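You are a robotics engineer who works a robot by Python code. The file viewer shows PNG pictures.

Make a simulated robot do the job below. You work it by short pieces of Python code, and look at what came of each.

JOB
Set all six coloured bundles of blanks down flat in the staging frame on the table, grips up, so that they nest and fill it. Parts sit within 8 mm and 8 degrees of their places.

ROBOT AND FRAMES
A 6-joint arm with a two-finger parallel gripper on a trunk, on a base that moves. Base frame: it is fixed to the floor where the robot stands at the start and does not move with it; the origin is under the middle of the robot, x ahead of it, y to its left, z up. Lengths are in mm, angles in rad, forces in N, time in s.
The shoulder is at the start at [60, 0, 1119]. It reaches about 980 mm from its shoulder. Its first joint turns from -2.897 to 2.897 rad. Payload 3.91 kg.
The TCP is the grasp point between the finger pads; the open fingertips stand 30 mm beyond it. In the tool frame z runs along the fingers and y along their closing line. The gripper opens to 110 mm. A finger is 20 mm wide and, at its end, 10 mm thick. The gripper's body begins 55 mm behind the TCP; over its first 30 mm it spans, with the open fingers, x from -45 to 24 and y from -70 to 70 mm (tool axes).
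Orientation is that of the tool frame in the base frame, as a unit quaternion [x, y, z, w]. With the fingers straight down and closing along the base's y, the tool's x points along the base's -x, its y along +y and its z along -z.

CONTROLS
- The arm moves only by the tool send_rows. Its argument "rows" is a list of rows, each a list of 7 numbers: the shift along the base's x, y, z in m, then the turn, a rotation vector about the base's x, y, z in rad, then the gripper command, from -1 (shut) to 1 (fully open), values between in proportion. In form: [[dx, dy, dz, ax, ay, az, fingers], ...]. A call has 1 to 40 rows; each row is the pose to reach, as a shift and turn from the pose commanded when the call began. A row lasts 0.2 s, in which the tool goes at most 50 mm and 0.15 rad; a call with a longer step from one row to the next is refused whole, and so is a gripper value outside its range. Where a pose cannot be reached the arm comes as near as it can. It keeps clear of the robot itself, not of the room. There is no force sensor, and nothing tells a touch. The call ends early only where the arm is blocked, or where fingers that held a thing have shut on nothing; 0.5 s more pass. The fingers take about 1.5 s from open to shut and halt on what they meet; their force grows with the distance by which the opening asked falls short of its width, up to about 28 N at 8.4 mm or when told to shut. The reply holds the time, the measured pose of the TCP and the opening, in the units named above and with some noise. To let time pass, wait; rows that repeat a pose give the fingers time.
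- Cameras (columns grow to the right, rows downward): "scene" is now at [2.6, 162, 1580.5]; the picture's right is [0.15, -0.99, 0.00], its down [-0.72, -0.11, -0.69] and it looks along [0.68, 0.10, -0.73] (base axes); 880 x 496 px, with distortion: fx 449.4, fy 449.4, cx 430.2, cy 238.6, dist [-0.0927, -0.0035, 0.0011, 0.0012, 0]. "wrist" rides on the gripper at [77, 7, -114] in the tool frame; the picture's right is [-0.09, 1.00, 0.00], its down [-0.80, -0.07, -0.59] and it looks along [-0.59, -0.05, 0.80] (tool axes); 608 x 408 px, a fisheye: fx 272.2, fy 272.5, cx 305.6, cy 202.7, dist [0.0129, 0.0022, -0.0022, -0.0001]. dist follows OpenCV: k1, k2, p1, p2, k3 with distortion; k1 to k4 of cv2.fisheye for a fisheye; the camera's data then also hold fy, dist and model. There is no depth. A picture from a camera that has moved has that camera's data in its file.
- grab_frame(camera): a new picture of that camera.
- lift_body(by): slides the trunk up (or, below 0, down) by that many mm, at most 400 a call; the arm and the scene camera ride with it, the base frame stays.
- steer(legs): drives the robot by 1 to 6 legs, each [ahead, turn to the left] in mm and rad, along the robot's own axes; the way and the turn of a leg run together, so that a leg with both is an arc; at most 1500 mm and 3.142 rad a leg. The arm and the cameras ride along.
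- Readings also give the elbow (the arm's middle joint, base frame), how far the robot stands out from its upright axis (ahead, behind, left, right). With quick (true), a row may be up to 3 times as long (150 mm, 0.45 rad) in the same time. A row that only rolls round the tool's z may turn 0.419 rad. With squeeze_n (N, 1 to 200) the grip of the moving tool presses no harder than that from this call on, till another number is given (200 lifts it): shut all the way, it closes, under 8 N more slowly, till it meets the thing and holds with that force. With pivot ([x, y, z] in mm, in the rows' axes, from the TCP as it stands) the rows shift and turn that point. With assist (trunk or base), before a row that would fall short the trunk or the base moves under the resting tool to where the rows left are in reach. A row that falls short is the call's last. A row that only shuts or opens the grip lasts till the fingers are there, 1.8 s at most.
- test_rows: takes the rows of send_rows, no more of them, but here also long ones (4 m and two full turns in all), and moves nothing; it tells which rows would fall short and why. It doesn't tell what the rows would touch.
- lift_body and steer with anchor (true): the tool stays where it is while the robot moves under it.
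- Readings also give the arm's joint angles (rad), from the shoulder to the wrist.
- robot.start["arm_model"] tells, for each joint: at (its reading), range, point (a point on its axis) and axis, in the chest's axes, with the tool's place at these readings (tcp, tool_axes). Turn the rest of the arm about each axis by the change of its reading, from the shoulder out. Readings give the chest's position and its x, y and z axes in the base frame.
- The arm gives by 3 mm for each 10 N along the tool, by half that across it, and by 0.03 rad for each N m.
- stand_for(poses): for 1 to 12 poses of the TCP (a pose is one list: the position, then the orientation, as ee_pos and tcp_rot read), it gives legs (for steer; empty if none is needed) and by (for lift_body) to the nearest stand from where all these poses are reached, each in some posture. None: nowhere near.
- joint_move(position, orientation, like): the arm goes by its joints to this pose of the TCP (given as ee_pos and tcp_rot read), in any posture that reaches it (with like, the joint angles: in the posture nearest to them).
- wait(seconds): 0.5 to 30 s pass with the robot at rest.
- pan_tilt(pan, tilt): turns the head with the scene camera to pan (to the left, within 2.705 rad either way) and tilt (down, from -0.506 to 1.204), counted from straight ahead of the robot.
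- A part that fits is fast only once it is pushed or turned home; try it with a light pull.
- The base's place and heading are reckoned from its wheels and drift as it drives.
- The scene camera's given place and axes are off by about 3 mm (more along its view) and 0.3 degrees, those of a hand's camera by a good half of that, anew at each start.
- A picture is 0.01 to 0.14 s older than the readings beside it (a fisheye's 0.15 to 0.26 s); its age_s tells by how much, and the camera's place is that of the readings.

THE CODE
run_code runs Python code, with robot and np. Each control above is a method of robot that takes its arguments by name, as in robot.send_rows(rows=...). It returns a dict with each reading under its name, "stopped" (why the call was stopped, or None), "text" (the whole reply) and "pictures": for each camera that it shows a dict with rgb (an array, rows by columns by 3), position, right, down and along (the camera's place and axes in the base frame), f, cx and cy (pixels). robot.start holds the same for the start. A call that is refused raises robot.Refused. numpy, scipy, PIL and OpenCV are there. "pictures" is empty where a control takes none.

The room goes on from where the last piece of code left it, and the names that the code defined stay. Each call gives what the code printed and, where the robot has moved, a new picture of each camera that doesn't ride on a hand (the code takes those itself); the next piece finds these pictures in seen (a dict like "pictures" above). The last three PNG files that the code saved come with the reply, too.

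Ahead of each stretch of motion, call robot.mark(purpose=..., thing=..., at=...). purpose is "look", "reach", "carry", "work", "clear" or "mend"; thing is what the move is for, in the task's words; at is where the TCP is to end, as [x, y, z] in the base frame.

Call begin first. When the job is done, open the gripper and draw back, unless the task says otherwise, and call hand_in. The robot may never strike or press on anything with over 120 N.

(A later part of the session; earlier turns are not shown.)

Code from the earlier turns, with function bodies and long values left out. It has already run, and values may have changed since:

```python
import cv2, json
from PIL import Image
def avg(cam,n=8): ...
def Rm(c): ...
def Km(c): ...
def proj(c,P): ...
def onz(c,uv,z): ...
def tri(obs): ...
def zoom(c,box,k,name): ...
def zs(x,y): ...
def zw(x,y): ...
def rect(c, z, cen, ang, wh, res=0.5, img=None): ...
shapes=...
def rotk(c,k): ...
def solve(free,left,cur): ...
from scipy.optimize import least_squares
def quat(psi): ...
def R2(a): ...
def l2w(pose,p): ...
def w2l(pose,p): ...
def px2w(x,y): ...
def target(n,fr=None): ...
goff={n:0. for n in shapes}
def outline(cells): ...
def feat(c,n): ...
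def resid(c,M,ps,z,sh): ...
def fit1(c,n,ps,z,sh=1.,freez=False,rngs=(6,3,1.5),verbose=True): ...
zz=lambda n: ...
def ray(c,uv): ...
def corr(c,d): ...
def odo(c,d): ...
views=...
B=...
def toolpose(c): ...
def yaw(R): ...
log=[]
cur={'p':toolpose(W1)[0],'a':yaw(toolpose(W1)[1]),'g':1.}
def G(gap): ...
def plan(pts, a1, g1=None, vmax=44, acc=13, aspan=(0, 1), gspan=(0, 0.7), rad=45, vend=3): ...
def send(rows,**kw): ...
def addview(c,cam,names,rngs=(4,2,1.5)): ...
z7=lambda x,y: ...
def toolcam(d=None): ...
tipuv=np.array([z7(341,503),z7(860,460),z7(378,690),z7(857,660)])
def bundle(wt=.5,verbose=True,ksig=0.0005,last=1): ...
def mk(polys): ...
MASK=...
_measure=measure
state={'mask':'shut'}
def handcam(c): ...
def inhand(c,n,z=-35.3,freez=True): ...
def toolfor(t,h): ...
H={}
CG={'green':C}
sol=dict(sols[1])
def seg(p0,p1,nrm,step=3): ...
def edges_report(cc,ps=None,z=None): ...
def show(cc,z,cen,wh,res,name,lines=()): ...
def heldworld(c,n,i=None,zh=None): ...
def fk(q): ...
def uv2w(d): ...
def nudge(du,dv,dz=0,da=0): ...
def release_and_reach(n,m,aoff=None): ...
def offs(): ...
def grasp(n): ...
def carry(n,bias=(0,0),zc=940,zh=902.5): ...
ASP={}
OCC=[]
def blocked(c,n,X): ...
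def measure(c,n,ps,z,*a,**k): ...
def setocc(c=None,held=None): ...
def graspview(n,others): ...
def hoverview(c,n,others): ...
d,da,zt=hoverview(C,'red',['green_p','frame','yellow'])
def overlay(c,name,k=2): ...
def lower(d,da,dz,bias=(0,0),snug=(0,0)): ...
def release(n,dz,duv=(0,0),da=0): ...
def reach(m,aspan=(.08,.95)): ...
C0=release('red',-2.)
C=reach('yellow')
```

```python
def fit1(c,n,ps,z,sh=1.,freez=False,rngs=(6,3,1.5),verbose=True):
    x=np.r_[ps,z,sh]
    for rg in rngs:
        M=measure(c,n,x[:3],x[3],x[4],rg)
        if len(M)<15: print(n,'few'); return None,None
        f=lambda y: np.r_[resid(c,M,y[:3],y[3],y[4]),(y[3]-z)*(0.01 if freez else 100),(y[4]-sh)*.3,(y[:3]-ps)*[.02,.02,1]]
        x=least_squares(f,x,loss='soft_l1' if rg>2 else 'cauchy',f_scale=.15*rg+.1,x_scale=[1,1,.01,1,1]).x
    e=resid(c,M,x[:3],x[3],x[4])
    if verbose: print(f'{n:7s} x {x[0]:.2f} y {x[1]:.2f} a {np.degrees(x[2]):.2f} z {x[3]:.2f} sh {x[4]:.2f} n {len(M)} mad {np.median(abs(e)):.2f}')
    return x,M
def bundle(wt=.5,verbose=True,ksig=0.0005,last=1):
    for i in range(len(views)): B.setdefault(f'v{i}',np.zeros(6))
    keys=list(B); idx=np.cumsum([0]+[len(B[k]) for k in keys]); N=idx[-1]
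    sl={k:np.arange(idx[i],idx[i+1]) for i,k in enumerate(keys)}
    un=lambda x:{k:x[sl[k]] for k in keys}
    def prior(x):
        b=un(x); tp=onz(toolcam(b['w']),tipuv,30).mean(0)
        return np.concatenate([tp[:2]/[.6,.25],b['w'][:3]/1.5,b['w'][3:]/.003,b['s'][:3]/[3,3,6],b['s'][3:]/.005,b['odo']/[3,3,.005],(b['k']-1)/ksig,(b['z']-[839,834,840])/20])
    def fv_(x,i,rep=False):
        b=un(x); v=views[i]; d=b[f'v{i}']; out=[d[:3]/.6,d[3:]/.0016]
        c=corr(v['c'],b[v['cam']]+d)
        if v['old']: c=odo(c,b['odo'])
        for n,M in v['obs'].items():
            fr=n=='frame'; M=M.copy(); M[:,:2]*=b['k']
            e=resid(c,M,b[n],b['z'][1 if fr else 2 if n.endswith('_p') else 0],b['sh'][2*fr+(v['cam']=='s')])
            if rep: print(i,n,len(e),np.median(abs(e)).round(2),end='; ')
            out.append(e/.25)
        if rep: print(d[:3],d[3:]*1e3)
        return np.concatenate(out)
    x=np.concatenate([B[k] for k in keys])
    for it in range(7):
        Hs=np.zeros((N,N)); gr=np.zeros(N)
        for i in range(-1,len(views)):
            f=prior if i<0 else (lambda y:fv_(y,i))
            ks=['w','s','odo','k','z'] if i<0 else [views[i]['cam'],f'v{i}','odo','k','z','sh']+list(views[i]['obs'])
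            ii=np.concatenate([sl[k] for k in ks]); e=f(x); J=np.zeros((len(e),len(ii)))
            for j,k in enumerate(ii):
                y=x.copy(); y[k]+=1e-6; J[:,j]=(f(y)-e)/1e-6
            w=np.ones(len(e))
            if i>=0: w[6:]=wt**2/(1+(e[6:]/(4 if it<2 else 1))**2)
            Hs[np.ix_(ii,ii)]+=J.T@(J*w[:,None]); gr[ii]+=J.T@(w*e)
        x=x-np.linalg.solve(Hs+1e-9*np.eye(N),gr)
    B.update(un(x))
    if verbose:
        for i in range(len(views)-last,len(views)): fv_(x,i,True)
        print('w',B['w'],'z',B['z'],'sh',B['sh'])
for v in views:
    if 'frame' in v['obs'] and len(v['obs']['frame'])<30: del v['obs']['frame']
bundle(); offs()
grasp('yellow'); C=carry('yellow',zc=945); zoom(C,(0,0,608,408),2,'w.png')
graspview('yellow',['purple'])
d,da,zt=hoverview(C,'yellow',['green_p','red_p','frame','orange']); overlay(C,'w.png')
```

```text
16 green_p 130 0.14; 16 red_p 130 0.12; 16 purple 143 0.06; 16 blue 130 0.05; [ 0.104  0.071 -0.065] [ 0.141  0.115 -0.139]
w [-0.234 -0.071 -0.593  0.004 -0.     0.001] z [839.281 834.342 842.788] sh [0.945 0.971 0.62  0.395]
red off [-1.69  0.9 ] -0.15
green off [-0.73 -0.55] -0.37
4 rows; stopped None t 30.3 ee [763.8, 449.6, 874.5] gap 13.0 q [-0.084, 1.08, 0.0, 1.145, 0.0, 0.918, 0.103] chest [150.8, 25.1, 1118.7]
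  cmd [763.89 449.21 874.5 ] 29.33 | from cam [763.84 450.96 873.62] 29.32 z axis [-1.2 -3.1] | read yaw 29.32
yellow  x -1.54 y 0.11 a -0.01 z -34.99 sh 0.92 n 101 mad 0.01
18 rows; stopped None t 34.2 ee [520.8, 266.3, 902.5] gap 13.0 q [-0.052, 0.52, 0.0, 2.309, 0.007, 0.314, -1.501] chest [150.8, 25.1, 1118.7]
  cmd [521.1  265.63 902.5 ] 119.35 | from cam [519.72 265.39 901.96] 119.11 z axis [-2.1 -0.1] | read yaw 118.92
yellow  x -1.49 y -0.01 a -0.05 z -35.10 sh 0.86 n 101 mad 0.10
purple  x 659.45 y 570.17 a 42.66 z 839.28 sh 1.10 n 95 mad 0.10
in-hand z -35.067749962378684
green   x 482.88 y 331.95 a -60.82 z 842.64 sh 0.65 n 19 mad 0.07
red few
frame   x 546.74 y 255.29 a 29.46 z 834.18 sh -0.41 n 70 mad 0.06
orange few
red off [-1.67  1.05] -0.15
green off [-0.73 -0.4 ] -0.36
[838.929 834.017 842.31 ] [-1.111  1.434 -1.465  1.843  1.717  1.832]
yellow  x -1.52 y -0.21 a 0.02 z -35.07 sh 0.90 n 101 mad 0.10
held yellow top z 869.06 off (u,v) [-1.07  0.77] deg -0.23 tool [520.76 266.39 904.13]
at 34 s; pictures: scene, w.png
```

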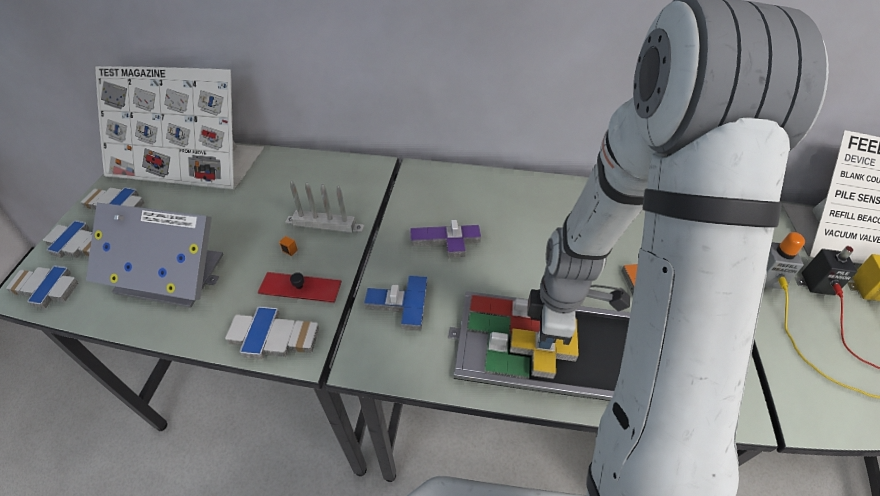

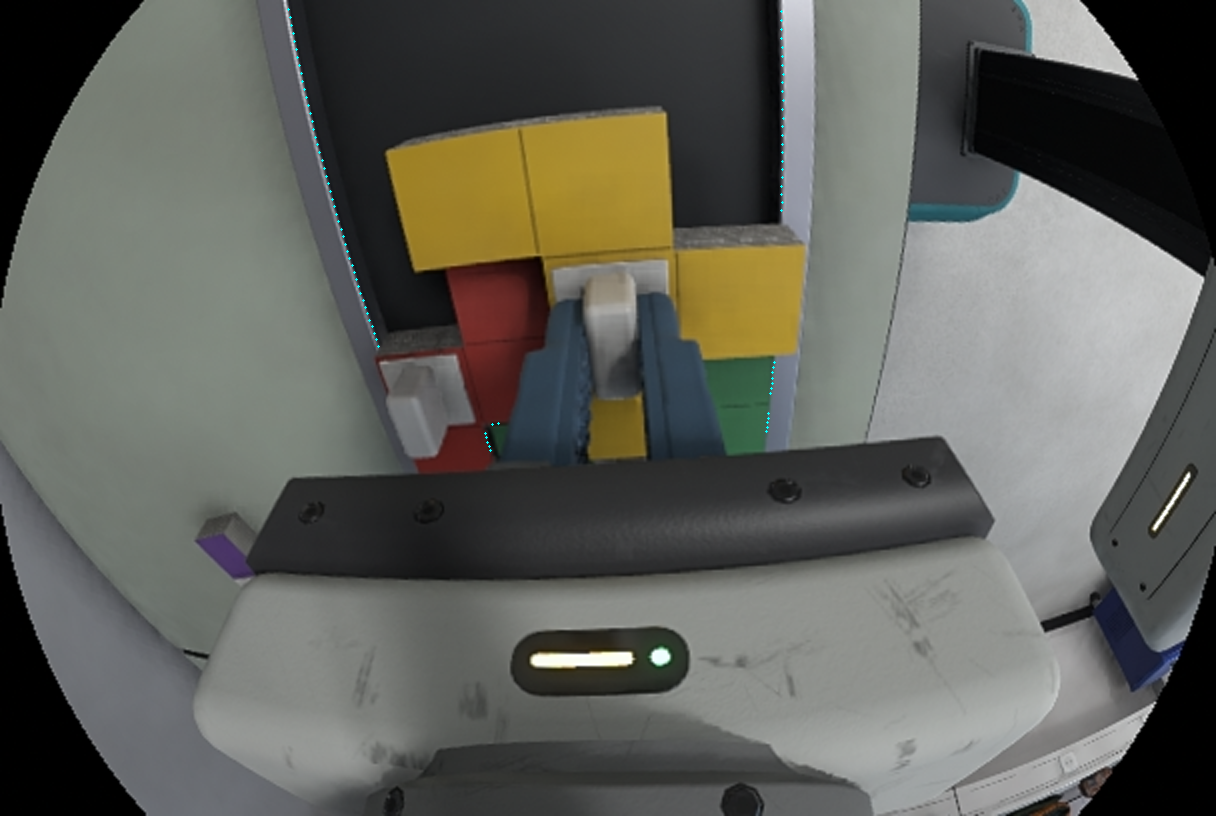

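```python
iw=len(views)-1
cc=corr(C,B['w']+B[f'v{iw}'])
show(cc,B['z'][2],(-20,0),(220,210),.2,'w.png')
show(cc,B['z'][1]+.5,(-20,0),(220,210),.2,'a.png')
def scenecheck(c,n,others,zs_):
    S=avg('scene'); setocc(c,n); addview(S,'s',others,rngs=(2,1.5)); bundle(verbose=False)
    cs=corr(S,B['s']+B[f'v{len(views)-1}']); t=target(n,B['frame'])
    for z in zs_:
        x,M=fit1(cs,n,t,z,1.,rngs=(3,2,1.5),verbose=False)
        if x is not None: print('scene: z',z,'off',(w2l(B['frame'],x[:2])-w2l(B['frame'],t[:2])).round(2),np.degrees(x[2]-t[2]).round(2),len(M))
    return S
S=scenecheck(C,'yellow',['green_p','red_p','purple','blue','frame'],(866.5,867.5,868.5))
heldworld(C,'yellow',iw);
```

```text
green   x 483.06 y 334.09 a -60.85 z 842.31 sh -0.15 n 101 mad 0.08
red     x 571.93 y 339.52 a -60.91 z 842.31 sh 0.50 n 84 mad 0.09
purple  x 660.52 y 570.44 a 42.61 z 838.93 sh 0.98 n 143 mad 0.09
blue    x 439.79 y 552.96 a 33.47 z 838.93 sh 1.00 n 130 mad 0.02
frame   x 548.99 y 256.46 a 29.36 z 834.02 sh 0.40 n 92 mad 0.10
scene: z 866.5 off [0.41 0.38] -0.44 117
scene: z 867.5 off [ 0.22 -0.25] -0.45 117
scene: z 868.5 off [ 0.02 -0.87] -0.45 117
yellow  x -1.51 y -0.23 a 0.02 z -35.07 sh 0.90 n 101 mad 0.09
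held yellow top z 869.02 off (u,v) [-1.15  0.79] deg -0.25 tool [520.77 266.44 904.09]
at 34 s; pictures: w.png, a.png
```

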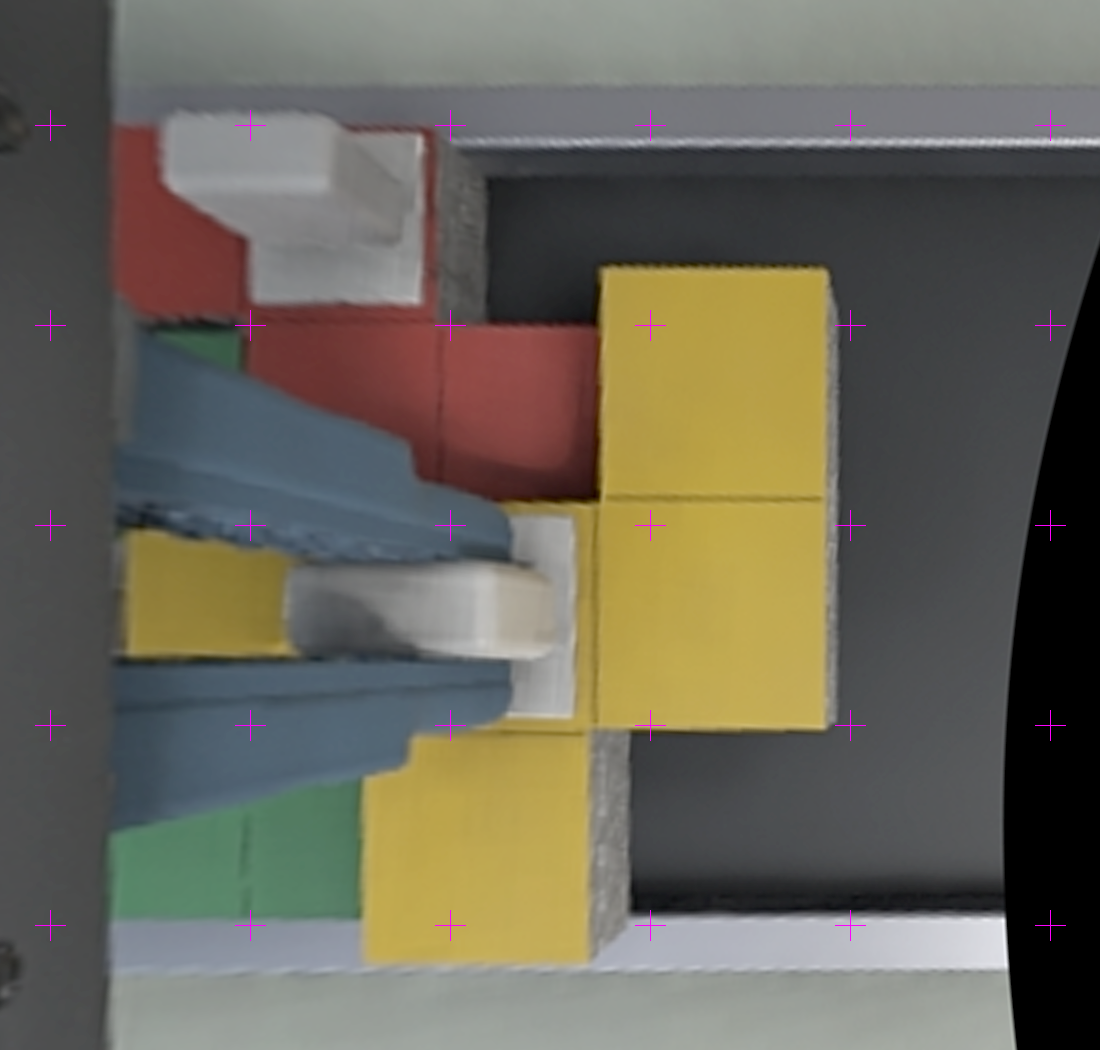

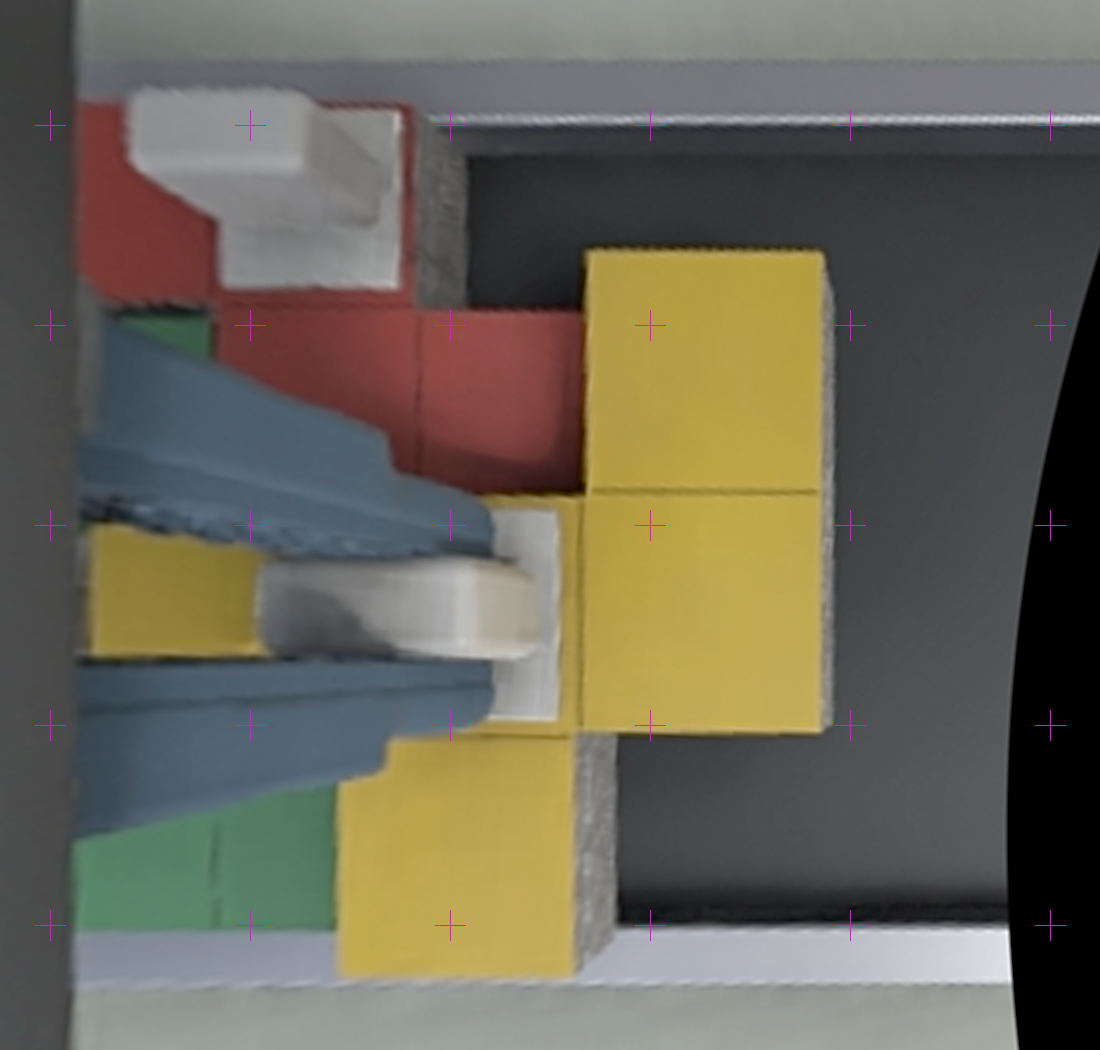

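```python
for n in('green_p','red_p'): views[-1]['obs'].pop(n,None)
C=send(lower(uv2w((-.7,.2)),np.radians(-.3),902.5-878.8,bias=(0,.6),snug=(-.8,0))); zoom(C,(0,0,608,408),2,'w.png')
inhand(C,'yellow'); hoverview(C,'yellow',['green_p','red_p','frame']);
show(corr(C,B['w']+B[f'v{len(views)-1}']),B['z'][2],(-20,0),(220,210),.2,'a.png')
```

```text
7 rows; stopped None t 35.9 ee [522.2, 265.0, 878.8] gap 13.0 q [-0.051, 0.585, 0.0, 2.302, 0.01, 0.257, -1.517] chest [150.8, 25.1, 1118.7]
  cmd [520.87 265.62 878.8 ] 119.65 | from cam [522.77 265.27 878.71] 119.49 z axis [-1.9  0.7] | read yaw 119.49
yellow  x -1.47 y -0.23 a 0.01 z -35.20 sh 0.86 n 101 mad 0.09
green few
red     x 573.70 y 340.50 a -61.03 z 842.32 sh 1.01 n 30 mad 0.09
frame   x 549.99 y 256.99 a 29.36 z 833.95 sh 0.95 n 70 mad 0.05
red off [-1.67  1.18] -0.09
green off [-0.68 -0.34] -0.35
[838.907 834.029 842.252] [ 0.872 -0.192  0.472  0.418 -1.091  0.167]
yellow  x -1.43 y -0.08 a 0.04 z -35.07 sh 0.89 n 101 mad 0.02
held yellow top z 843.18 off (u,v) [0.52 0.6 ] deg 0.19 tool [521.77 265.   878.25]
at 36 s; pictures: scene, w.png, a.png
```

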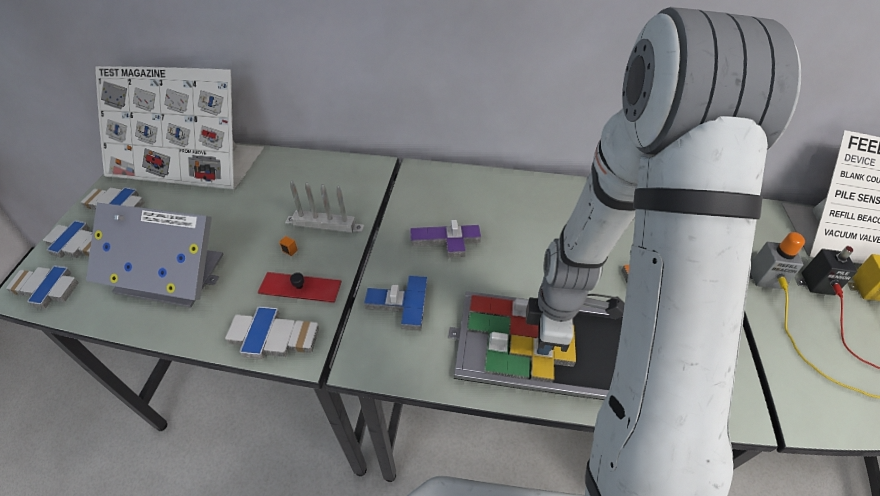

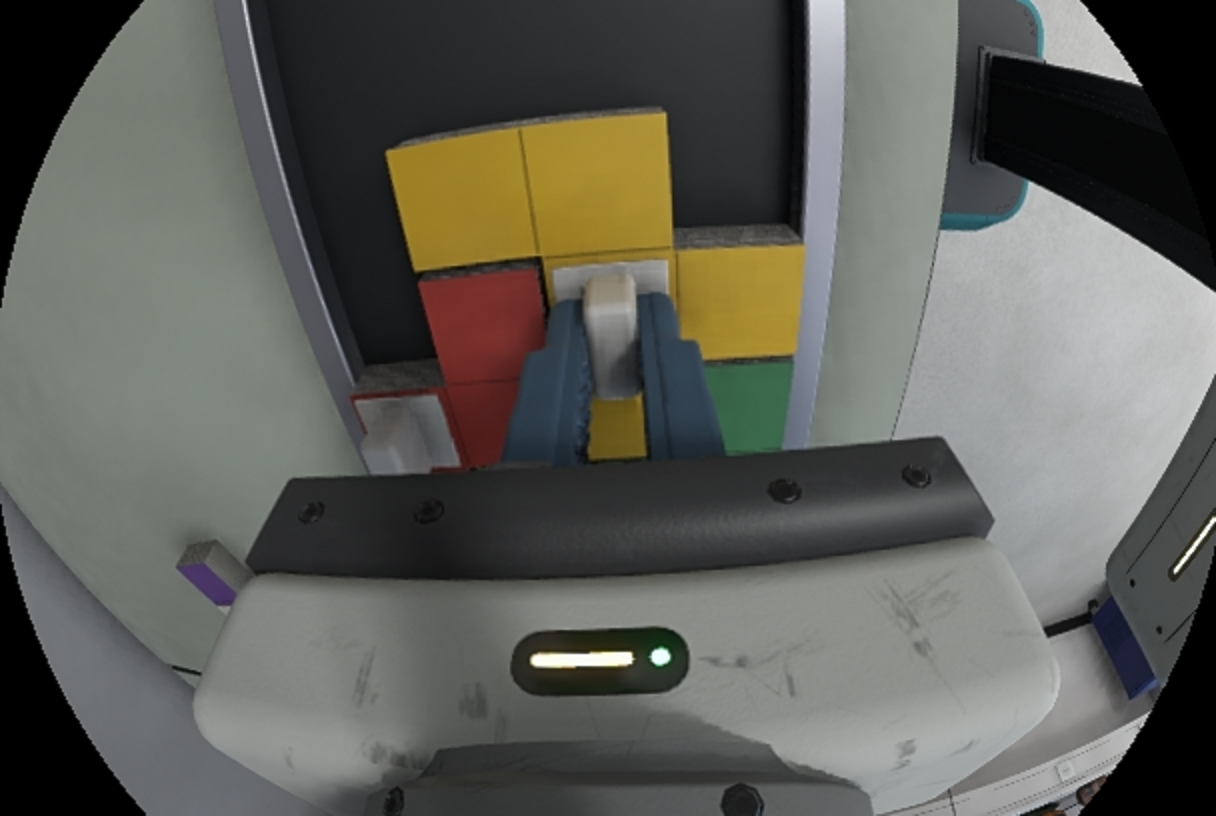

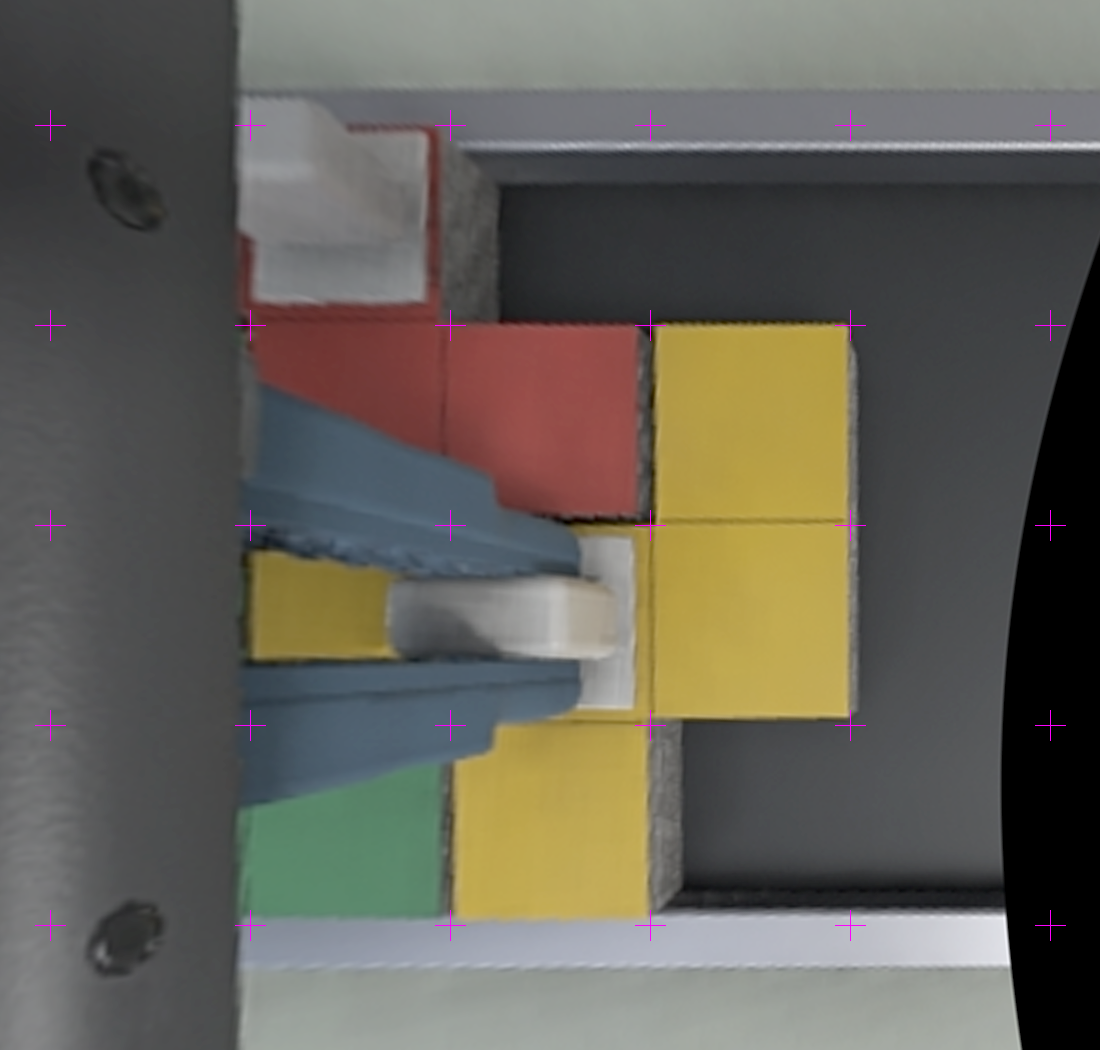

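```python
goff['orange']=np.pi/2
def target(n,fr=None):
    o,k=sol[n]; return np.r_[l2w(fr,((o[0]-3.5)*40,(o[1]-1.5)*40)),fr[2]+{1:1,2:-2,3:-1}[k]*np.pi/2]
C0=release('yellow',-.9,(-1.5,-.5)); C=reach('orange'); zoom(C,(0,0,608,408),2,'w.png')
B['yellow_p']=target('yellow',B['frame']); setocc()
state['mask']='half'; addview(C0,'w',['yellow_p','red_p','frame'],rngs=(3,2,1.5)); i0=len(views)-1
state['mask']='open'; addview(C,'w',['orange','frame'])
addview(avg('scene'),'s',['yellow_p','frame','purple','blue'],rngs=(2,1.5)); bundle(last=3); offs()
show(corr(C0,B['w']+B[f'v{i0}']),B['z'][2],(-20,0),(220,210),.25,'a.png')
```

```text
2 rows; stopped None t 36.6 ee [520.2, 267.0, 878.5] gap 30.4 q [-0.056, 0.585, 0.0, 2.302, 0.01, 0.257, -1.51] chest [150.6, 24.9, 1118.7]
  cmd [519.7  266.68 877.9 ] 119.65 | from cam [520.08 268.34 878.78] 119.63 z axis [-2.9  1.2] | read yaw 119.49
13 rows; stopped None t 39.7 ee [810.2, 142.3, 902.0] gap 42.1 q [0.387, 0.871, 0.0, 1.504, -0.002, 0.764, -2.194] chest [150.7, 25.0, 1118.7]
  cmd [810.49 141.36 903.  ] 133.98 | from cam [810.98 142.27 903.12] 133.93 z axis [ 1.6 -1.7] | read yaw 133.84
yellow  x 521.99 y 264.18 a 119.71 z 842.25 sh 0.69 n 39 mad 0.09
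red     x 572.43 y 340.40 a -61.02 z 842.25 sh 0.82 n 17 mad 0.07
frame   x 548.80 y 256.32 a 29.54 z 834.03 sh 1.65 n 67 mad 0.01
orange  x 809.77 y 142.09 a 43.94 z 838.91 sh 0.87 n 82 mad 0.09
frame   x 549.18 y 256.76 a 28.88 z 834.03 sh 0.40 n 17 mad 0.07
yellow  x 521.97 y 264.05 a 119.53 z 842.25 sh 0.91 n 143 mad 0.09
frame   x 549.32 y 255.70 a 29.45 z 834.03 sh 0.37 n 190 mad 0.10
purple  x 660.49 y 570.44 a 42.64 z 838.91 sh 0.97 n 143 mad 0.10
blue    x 439.74 y 552.87 a 33.48 z 838.91 sh 0.98 n 130 mad 0.09
21 yellow_p 39 0.13; 21 red_p 17 0.09; 21 frame 67 0.1; [-0.264 -0.876  1.208] [ 0.869 -0.22  -0.583]
22 orange 82 0.06; 22 frame 17 0.07; [-0.059 -0.384  0.058] [-0.255 -0.443 -0.145]
23 yellow_p 143 0.09; 23 frame 190 0.12; 23 purple 143 0.09; 23 blue 130 0.06; [0.069 0.205 0.663] [-0.095  0.225 -0.194]
w [-0.383 -0.122 -0.647  0.004 -0.001  0.001] z [839.357 834.574 842.199] sh [0.947 0.965 0.648 0.373]
yellow off [-0.19  0.69] 0.07
red off [-1.55  1.46] -0.11
green off [-0.59 -0.04] -0.35
at 40 s; pictures: scene, w.png, a.png
```

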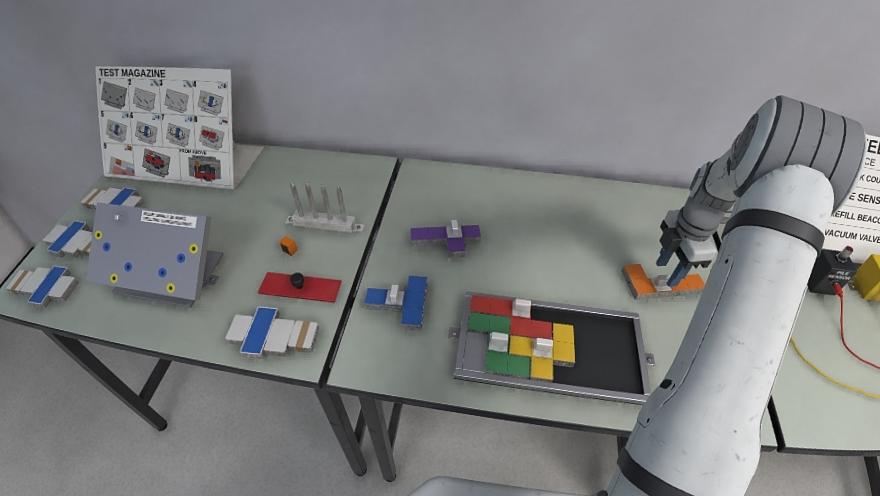

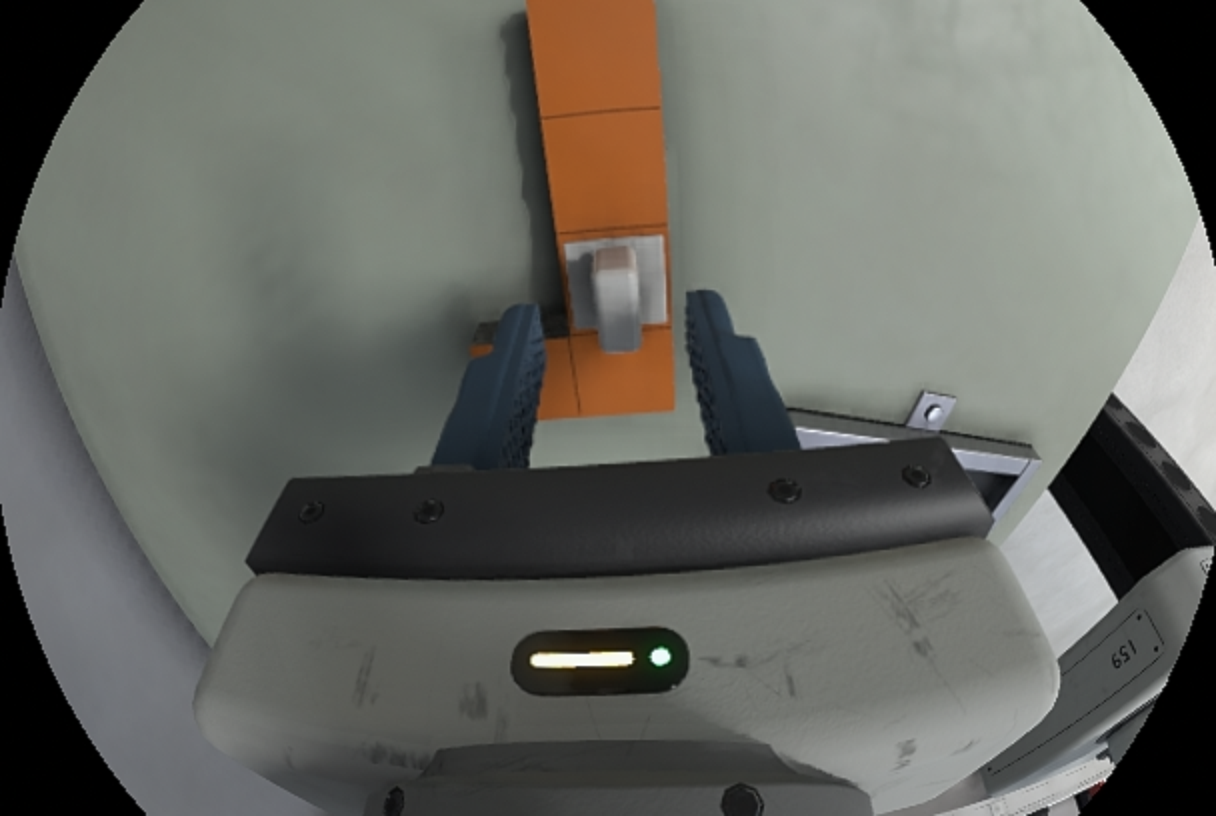

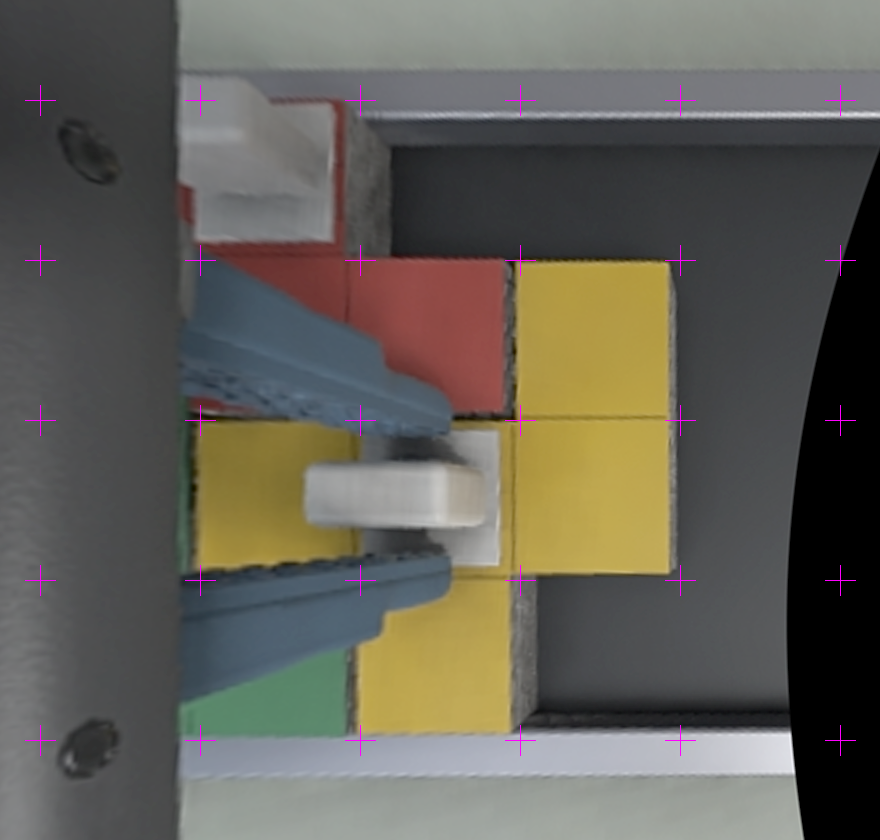

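```python
state['mask']='half'; cc=corr(C0,B['w']+B['v21'])
views[21]['obs']={n:fit1(cc,n.split('_')[0],B[n],B['z'][2],rngs=(6,3,1.5))[1] for n in('yellow_p','red_p')}
views[22]['obs'].pop('frame'); bundle(); offs()
ASP['orange']=(.1,.88)
grasp('orange'); C=carry('orange',bias=(0,.6),zc=945)
H['orange'][3]=B['z'][0]-.5*(toolpose(CG['orange'])[0][2]+874.5); print(H['orange'])
d,da,zt=hoverview(C,'orange',['green_p','red_p','yellow_p','frame']); overlay(C,'w.png')
show(corr(C,B['w']+B[f'v{len(views)-1}']),B['z'][2],(20,0),(220,210),.2,'a.png')
```

```text
yellow  x 521.03 y 265.92 a 119.63 z 842.20 sh 1.02 n 93 mad 0.10
red     x 571.43 y 341.62 a -60.94 z 842.20 sh 0.95 n 29 mad 0.09
23 yellow_p 143 0.09; 23 frame 190 0.1; 23 purple 143 0.09; 23 blue 130 0.06; [0.087 0.262 0.613] [-0.132  0.248 -0.215]
w [-0.328 -0.109 -0.73   0.004 -0.001  0.001] z [839.291 834.424 842.658] sh [0.943 0.973 0.623 0.381]
yellow off [-0.34  0.21] 0.21
red off [-1.71  1.17] -0.11
green off [-0.7  -0.32] -0.36
4 rows; stopped None t 41.0 ee [810.2, 141.7, 873.1] gap 13.4 q [0.389, 0.918, 0.0, 1.504, -0.002, 0.717, -2.194] chest [150.8, 25.0, 1118.7]
  cmd [810.21 141.4  874.5 ] 133.94 | from cam [809.95 140.83 874.32] 133.94 z axis [ 2.3 -2.8] | read yaw 133.84
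orange  x -0.00 y -0.09 a -90.06 z -34.12 sh 0.96 n 68 mad 0.09
30 rows; stopped None t 47.5 ee [633.8, 232.4, 902.2] gap 13.3 q [0.141, 0.627, 0.0, 2.047, 0.01, 0.464, 1.438] chest [150.7, 25.0, 1118.7]
  cmd [631.03 233.99 902.5 ] -60.58 | from cam [634.11 233.29 902.6 ] -60.64 z axis [-1.3  6.6] | read yaw -60.67
orange  x -1.56 y 0.16 a -89.96 z -32.36 sh 1.25 n 67 mad 0.10
[ -0.002  -0.088  -1.572 -35.119   0.96 ]
green   x 481.56 y 334.34 a -61.08 z 842.66 sh 0.91 n 30 mad 0.08
red     x 571.91 y 339.63 a -60.82 z 842.66 sh 1.00 n 26 mad 0.02
yellow  x 521.61 y 264.20 a 119.45 z 842.66 sh 0.80 n 97 mad 0.10
frame   x 547.36 y 255.78 a 29.30 z 834.42 sh 0.41 n 46 mad 0.01
yellow off [-0.17  0.51] 0.25
red off [-1.54  1.42] -0.12
green off [-0.63 -0.07] -0.34
[839.519 834.754 842.523] [ 0.012 -0.512  0.475 -1.2   -1.327  1.491]
orange  x 0.92 y -0.29 a -90.26 z -35.12 sh 0.81 n 69 mad 0.17
held orange top z 866.7 off (u,v) [2.59 3.18] deg -0.13 tool [634.16 233.62 901.82]
at 47 s; pictures: scene, w.png, a.png
```

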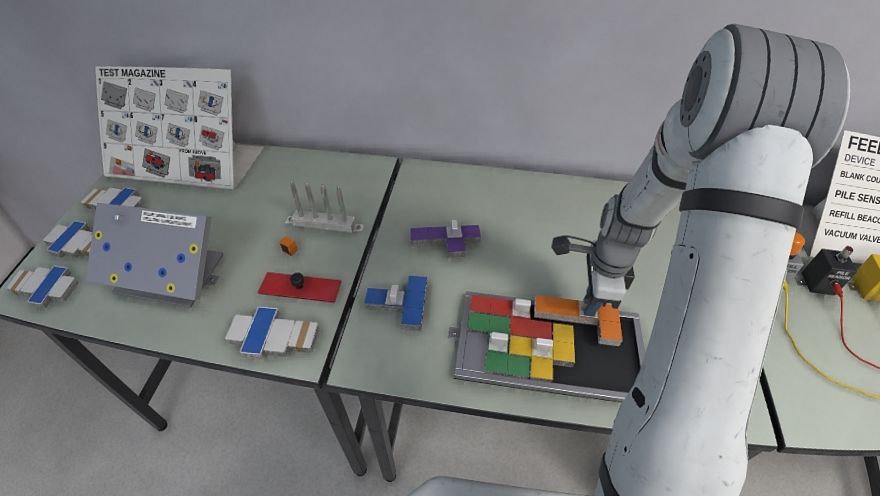

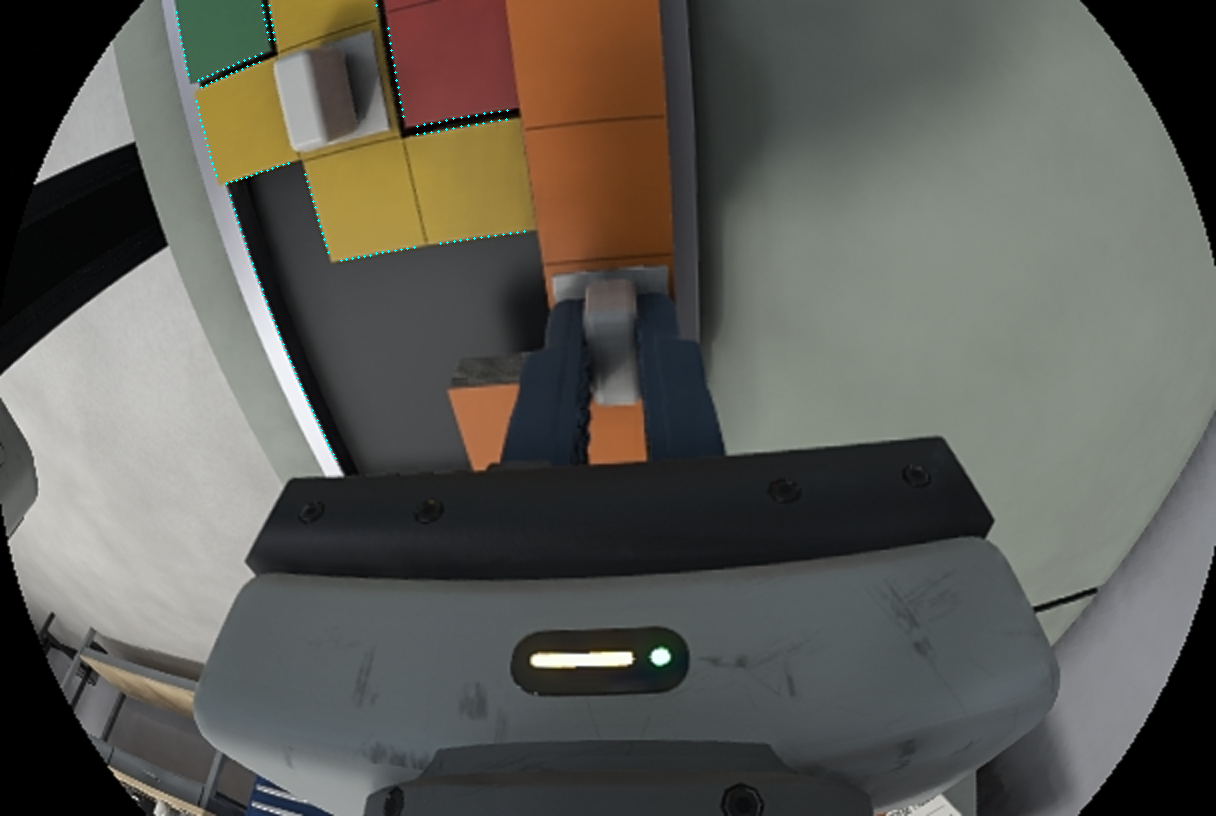

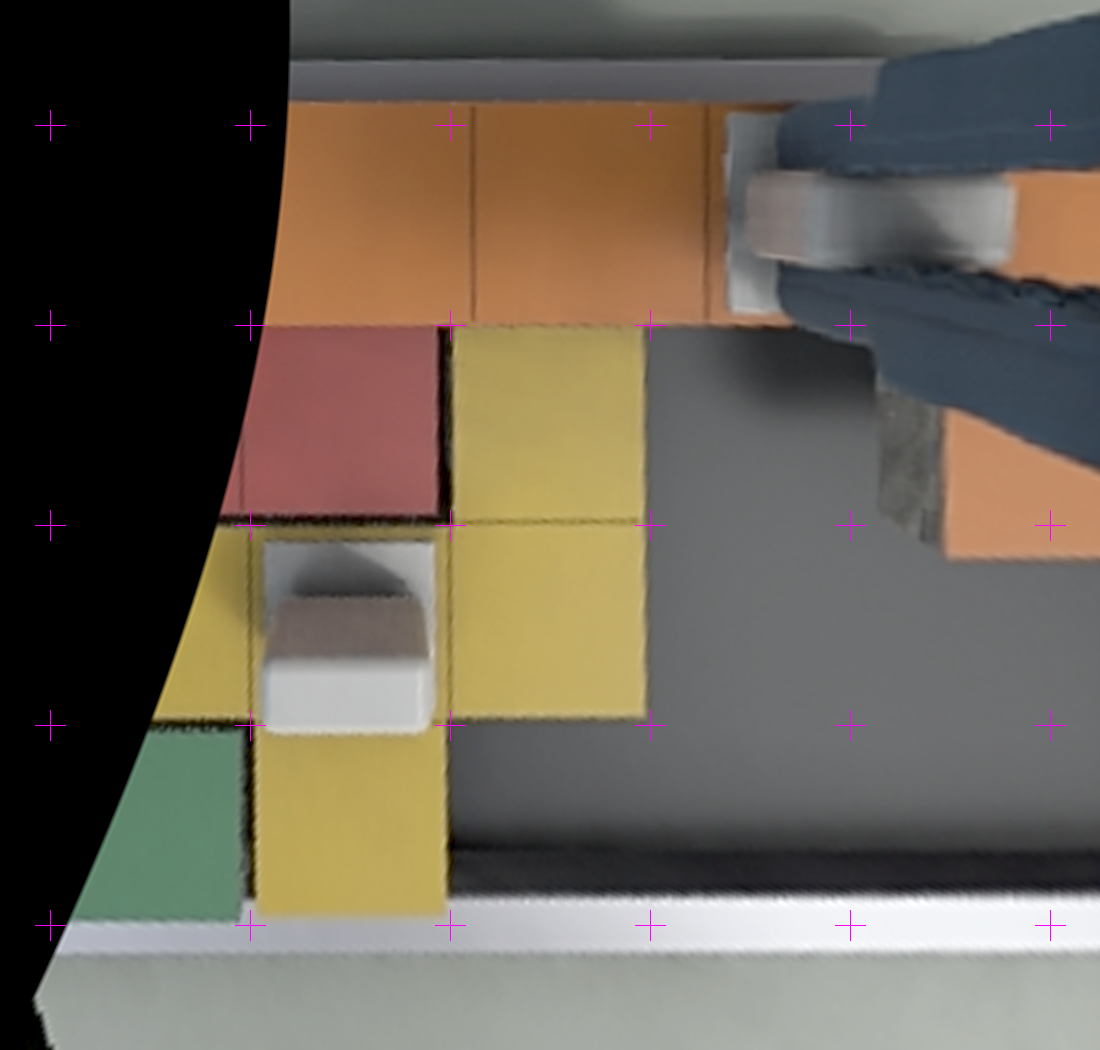

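```python
def seamrows(c,x0,x1,ys):
    g=c['rgb'][:,x0:x1].astype(float).mean((1,2)); out=[]
    from scipy.interpolate import CubicSpline
    for y in ys:
        yy=np.arange(y-4,y+4,.02); out.append(yy[np.argmin(CubicSpline(np.arange(408),g)(yy))])
    return np.round(out,2)
for nm,c in(('grasp',CG['orange']),('hover',C),('red',CG['red'])): print(nm,seamrows(c,290,305,(61,130)))
a=np.concatenate([CG['orange']['rgb'][0:245,210:370],C['rgb'][0:245,210:370]],1)
Image.fromarray(a).resize((1280,980),Image.BICUBIC).save('a.png')
for l in log:
    r=l['r']; p,R=fk(r['joint angles']); A=np.array(r['chest axes']).T
    Q=R2(B['frame'][2]-np.pi/2)
    f=lambda e:np.r_[e[:2]@Q,e[2]].round(1)
    print(f(A@p+r['chest position']-l['cur']['p']),r['joint angles'][4],'|',f(np.array(r['ee_pos'])-l['cur']['p']),f(toolpose(l['c'])[0]-l['cur']['p']))
C2=avg('wrist',3); print(toolpose(C2)[0],toolpose(C)[0])
```

```text
grasp [ 60.1  129.46]
hover [ 60.16 129.66]
red [ 60.04 128.98]
[-0.1 -1.5 -0.4] -0.003 | [ 0.1 -2.2 -0.2] [-0.5 -0.6  0.6]
[ 0.4  0.  -0.4] -0.005 | [ 0.1 -0.5 -0.1] [-0.3 -0.5 -0. ]
[ 0.5 -1.3  0.4] -0.003 | [-0.4 -1.6  0.8] [0.1 0.3 0.5]
[-0.1  0.2  0.5] 0.003 | [0.5 0.7 0.7] [-0.3  1.3  0.9]
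[0.2 1.1 0.4] 0.01 | [0.2 1.7 0.8] [0.1 2.6 0.8]
[ 0.3  0.2 -0.7] 0.012 | [ 0.5 -0.5 -1.5] [-0.3 -0.6  0.1]
[ 0.1  0.2 -0.4] -0.003 | [ 0.1  1.  -0.8] [0.2 0.6 0.1]
[ 0.6 -1.4 -0.2] -0.002 | [ 1.3 -2.   0.8] [ 0.5 -0.2 -0. ]
[ 0.3 -1.  -1. ] -0.002 | [ 1.2 -0.9 -1.6] [ 1.7 -0.4  0.4]
[ 0.7 -0.2  0.5] -0.003 | [0.2 0.  0.6] [0.8 0.8 0.6]
[ 0.7  0.3 -0.4] -0.005 | [ 0.2 -0.3 -0.2] [0.1 0.3 0.1]
[ 0.1  0.7 -1.5] 0.0 | [-0.1  0.8 -1.5] [ 0.2  0.  -1.9]
[-1.4  0.9 -0.8] 0.0 | [-0.4  0.1  0. ] [-1.5  0.8 -0.9]
[ 0.3 -0.8 -0.9] 0.007 | [-0.7  0.1  0. ] [-0.5 -1.3 -0.5]
[ 0.6  0.1 -1. ] 0.01 | [1.2 0.9 0. ] [ 1.2  1.5 -0.1]
[0.3 0.2 0. ] 0.01 | [-0.   0.6  0.6] [-1.3  1.1  0.9]
[-0.7  0.8 -0.7] -0.002 | [-1.   0.2 -1. ] [-0.5  0.9  0.1]
[ 0.2 -0.5 -1.2] -0.002 | [-0.3  0.1 -1.4] [ 0.4 -0.5 -0.2]
[ 2.3  1.8 -0.2] 0.01 | [ 2.7  1.6 -0.3] [2.1 2.3 0.1]
[634.105 233.293 902.599] [634.105 233.293 902.599]
at 47 s; pictures: a.png
```

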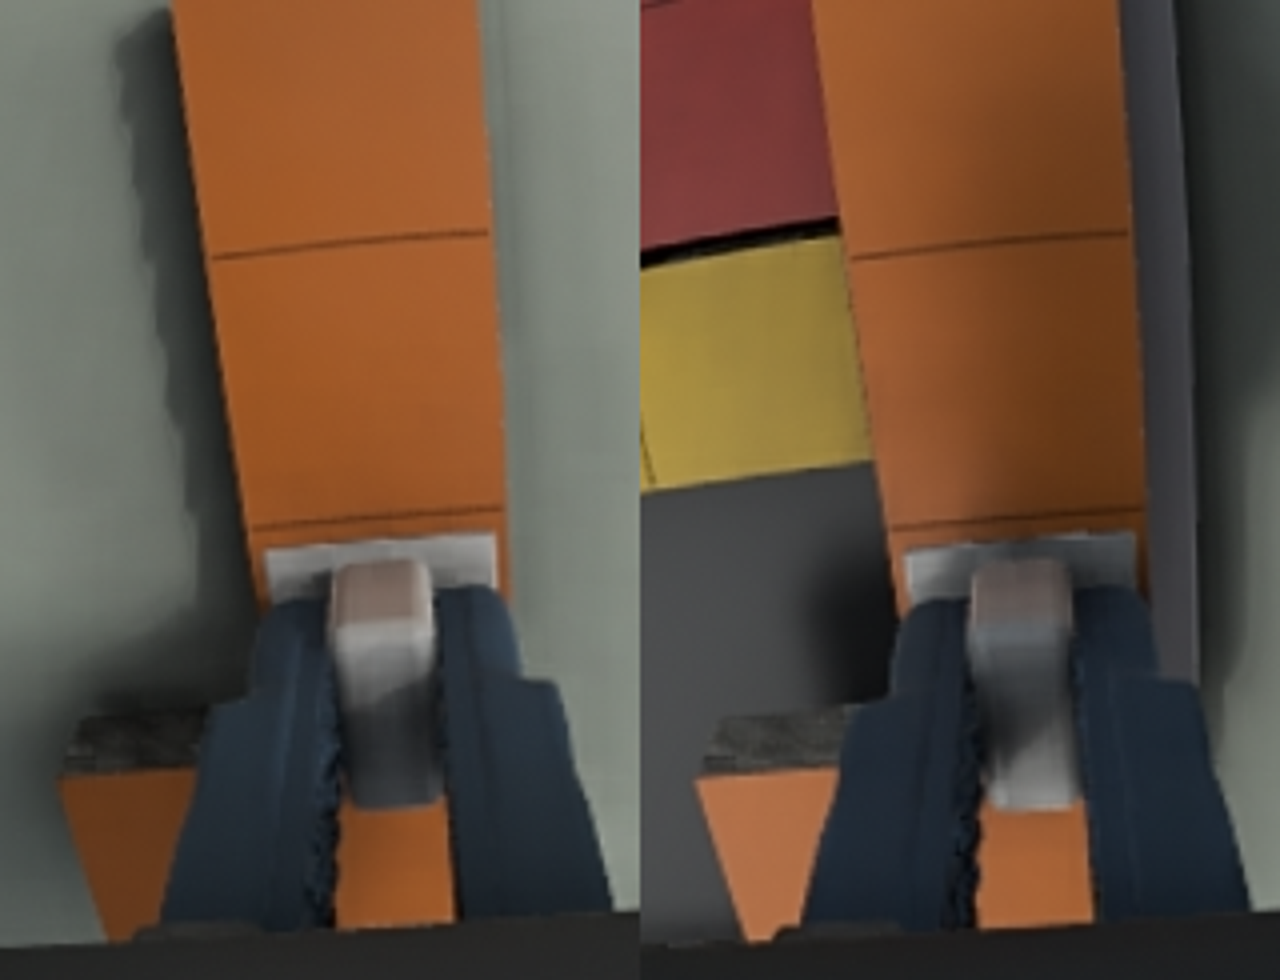

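```python
def heldworld(c,n,i=None):
    i=len(views)-1 if i is None else i
    cc=corr(c,B['w']+B[f'v{i}']); hc=handcam(c)
    R=Rm(cc).T@Rm(hc); p=cc['position']-R@hc['position']
    inhand(c,n,H[n][3],freez=False); h,_=inhand(CG[n],n,H[n][3],freez=False)
    X=p+R@[h[0],h[1],h[3]]; Xb=p+R@[h[0],h[1],h[3]-20]; a=np.arctan2(R[1,0],R[0,0])+h[2]
    t=target(n,B['frame']); da=(a-t[2]+np.pi)%(2*np.pi)-np.pi
    o=lambda X:(w2l(B['frame'],X[:2])-w2l(B['frame'],t[:2])).round(2)
    print('held',n,'top z',X[2].round(2),'off (u,v)',o(X),'bottom',o(Xb),'deg',np.degrees(da).round(2),'tool-cmd',(o(p)-o(cur['p'])).round(2),(p[2]-cur['p'][2]).round(2))
    return Xb[:2]-t[:2],da,X[2]
dd=uv2w((-.8,-.7))/1e3
C=send([[dd[0]*.7,dd[1]*.7,-.0012,0,0,0,-1],[dd[0],dd[1],-.0018,0,0,0,-1]])
d,da,zt=hoverview(C,'orange',['green_p','red_p','yellow_p','frame'])
show(corr(C,B['w']+B[f'v{len(views)-1}']),B['z'][2],(20,0),(220,210),.2,'a.png')
```

```text
2 rows; stopped None t 48.1 ee [630.9, 234.8, 899.0] gap 13.3 q [0.138, 0.628, 0.0, 2.053, 0.01, 0.459, 1.442] chest [150.8, 25.0, 1118.7]
  cmd [630.03 234.35 900.7 ] -60.58 | from cam [630.94 233.97 900.82] -60.62 z axis [-1.2  6.3] | read yaw -60.67
green   x 480.63 y 334.98 a -61.21 z 842.52 sh 0.94 n 30 mad 0.09
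red     x 570.87 y 340.26 a -60.94 z 842.52 sh 1.00 n 25 mad 0.09
yellow  x 520.50 y 264.87 a 119.46 z 842.52 sh 0.81 n 98 mad 0.10
frame   x 547.07 y 255.71 a 29.34 z 834.75 sh 0.41 n 45 mad 0.00
yellow off [-0.14  0.55] 0.25
red off [-1.47  1.46] -0.15
green off [-0.64 -0.01] -0.34
[839.575 834.844 842.533] [ 0.663  0.25   0.719 -0.216 -1.503  1.316]
orange  x 0.96 y -0.23 a -90.26 z -35.12 sh 0.79 n 64 mad 0.10
orange  x 0.91 y -0.15 a -90.15 z -35.12 sh 0.79 n 69 mad 0.10
held orange top z 865.25 off (u,v) [1.48 1.56] bottom [1.36 1.61] deg 0.0 tool-cmd [1.45 1.41] -0.33
at 48 s; pictures: scene, a.png
```

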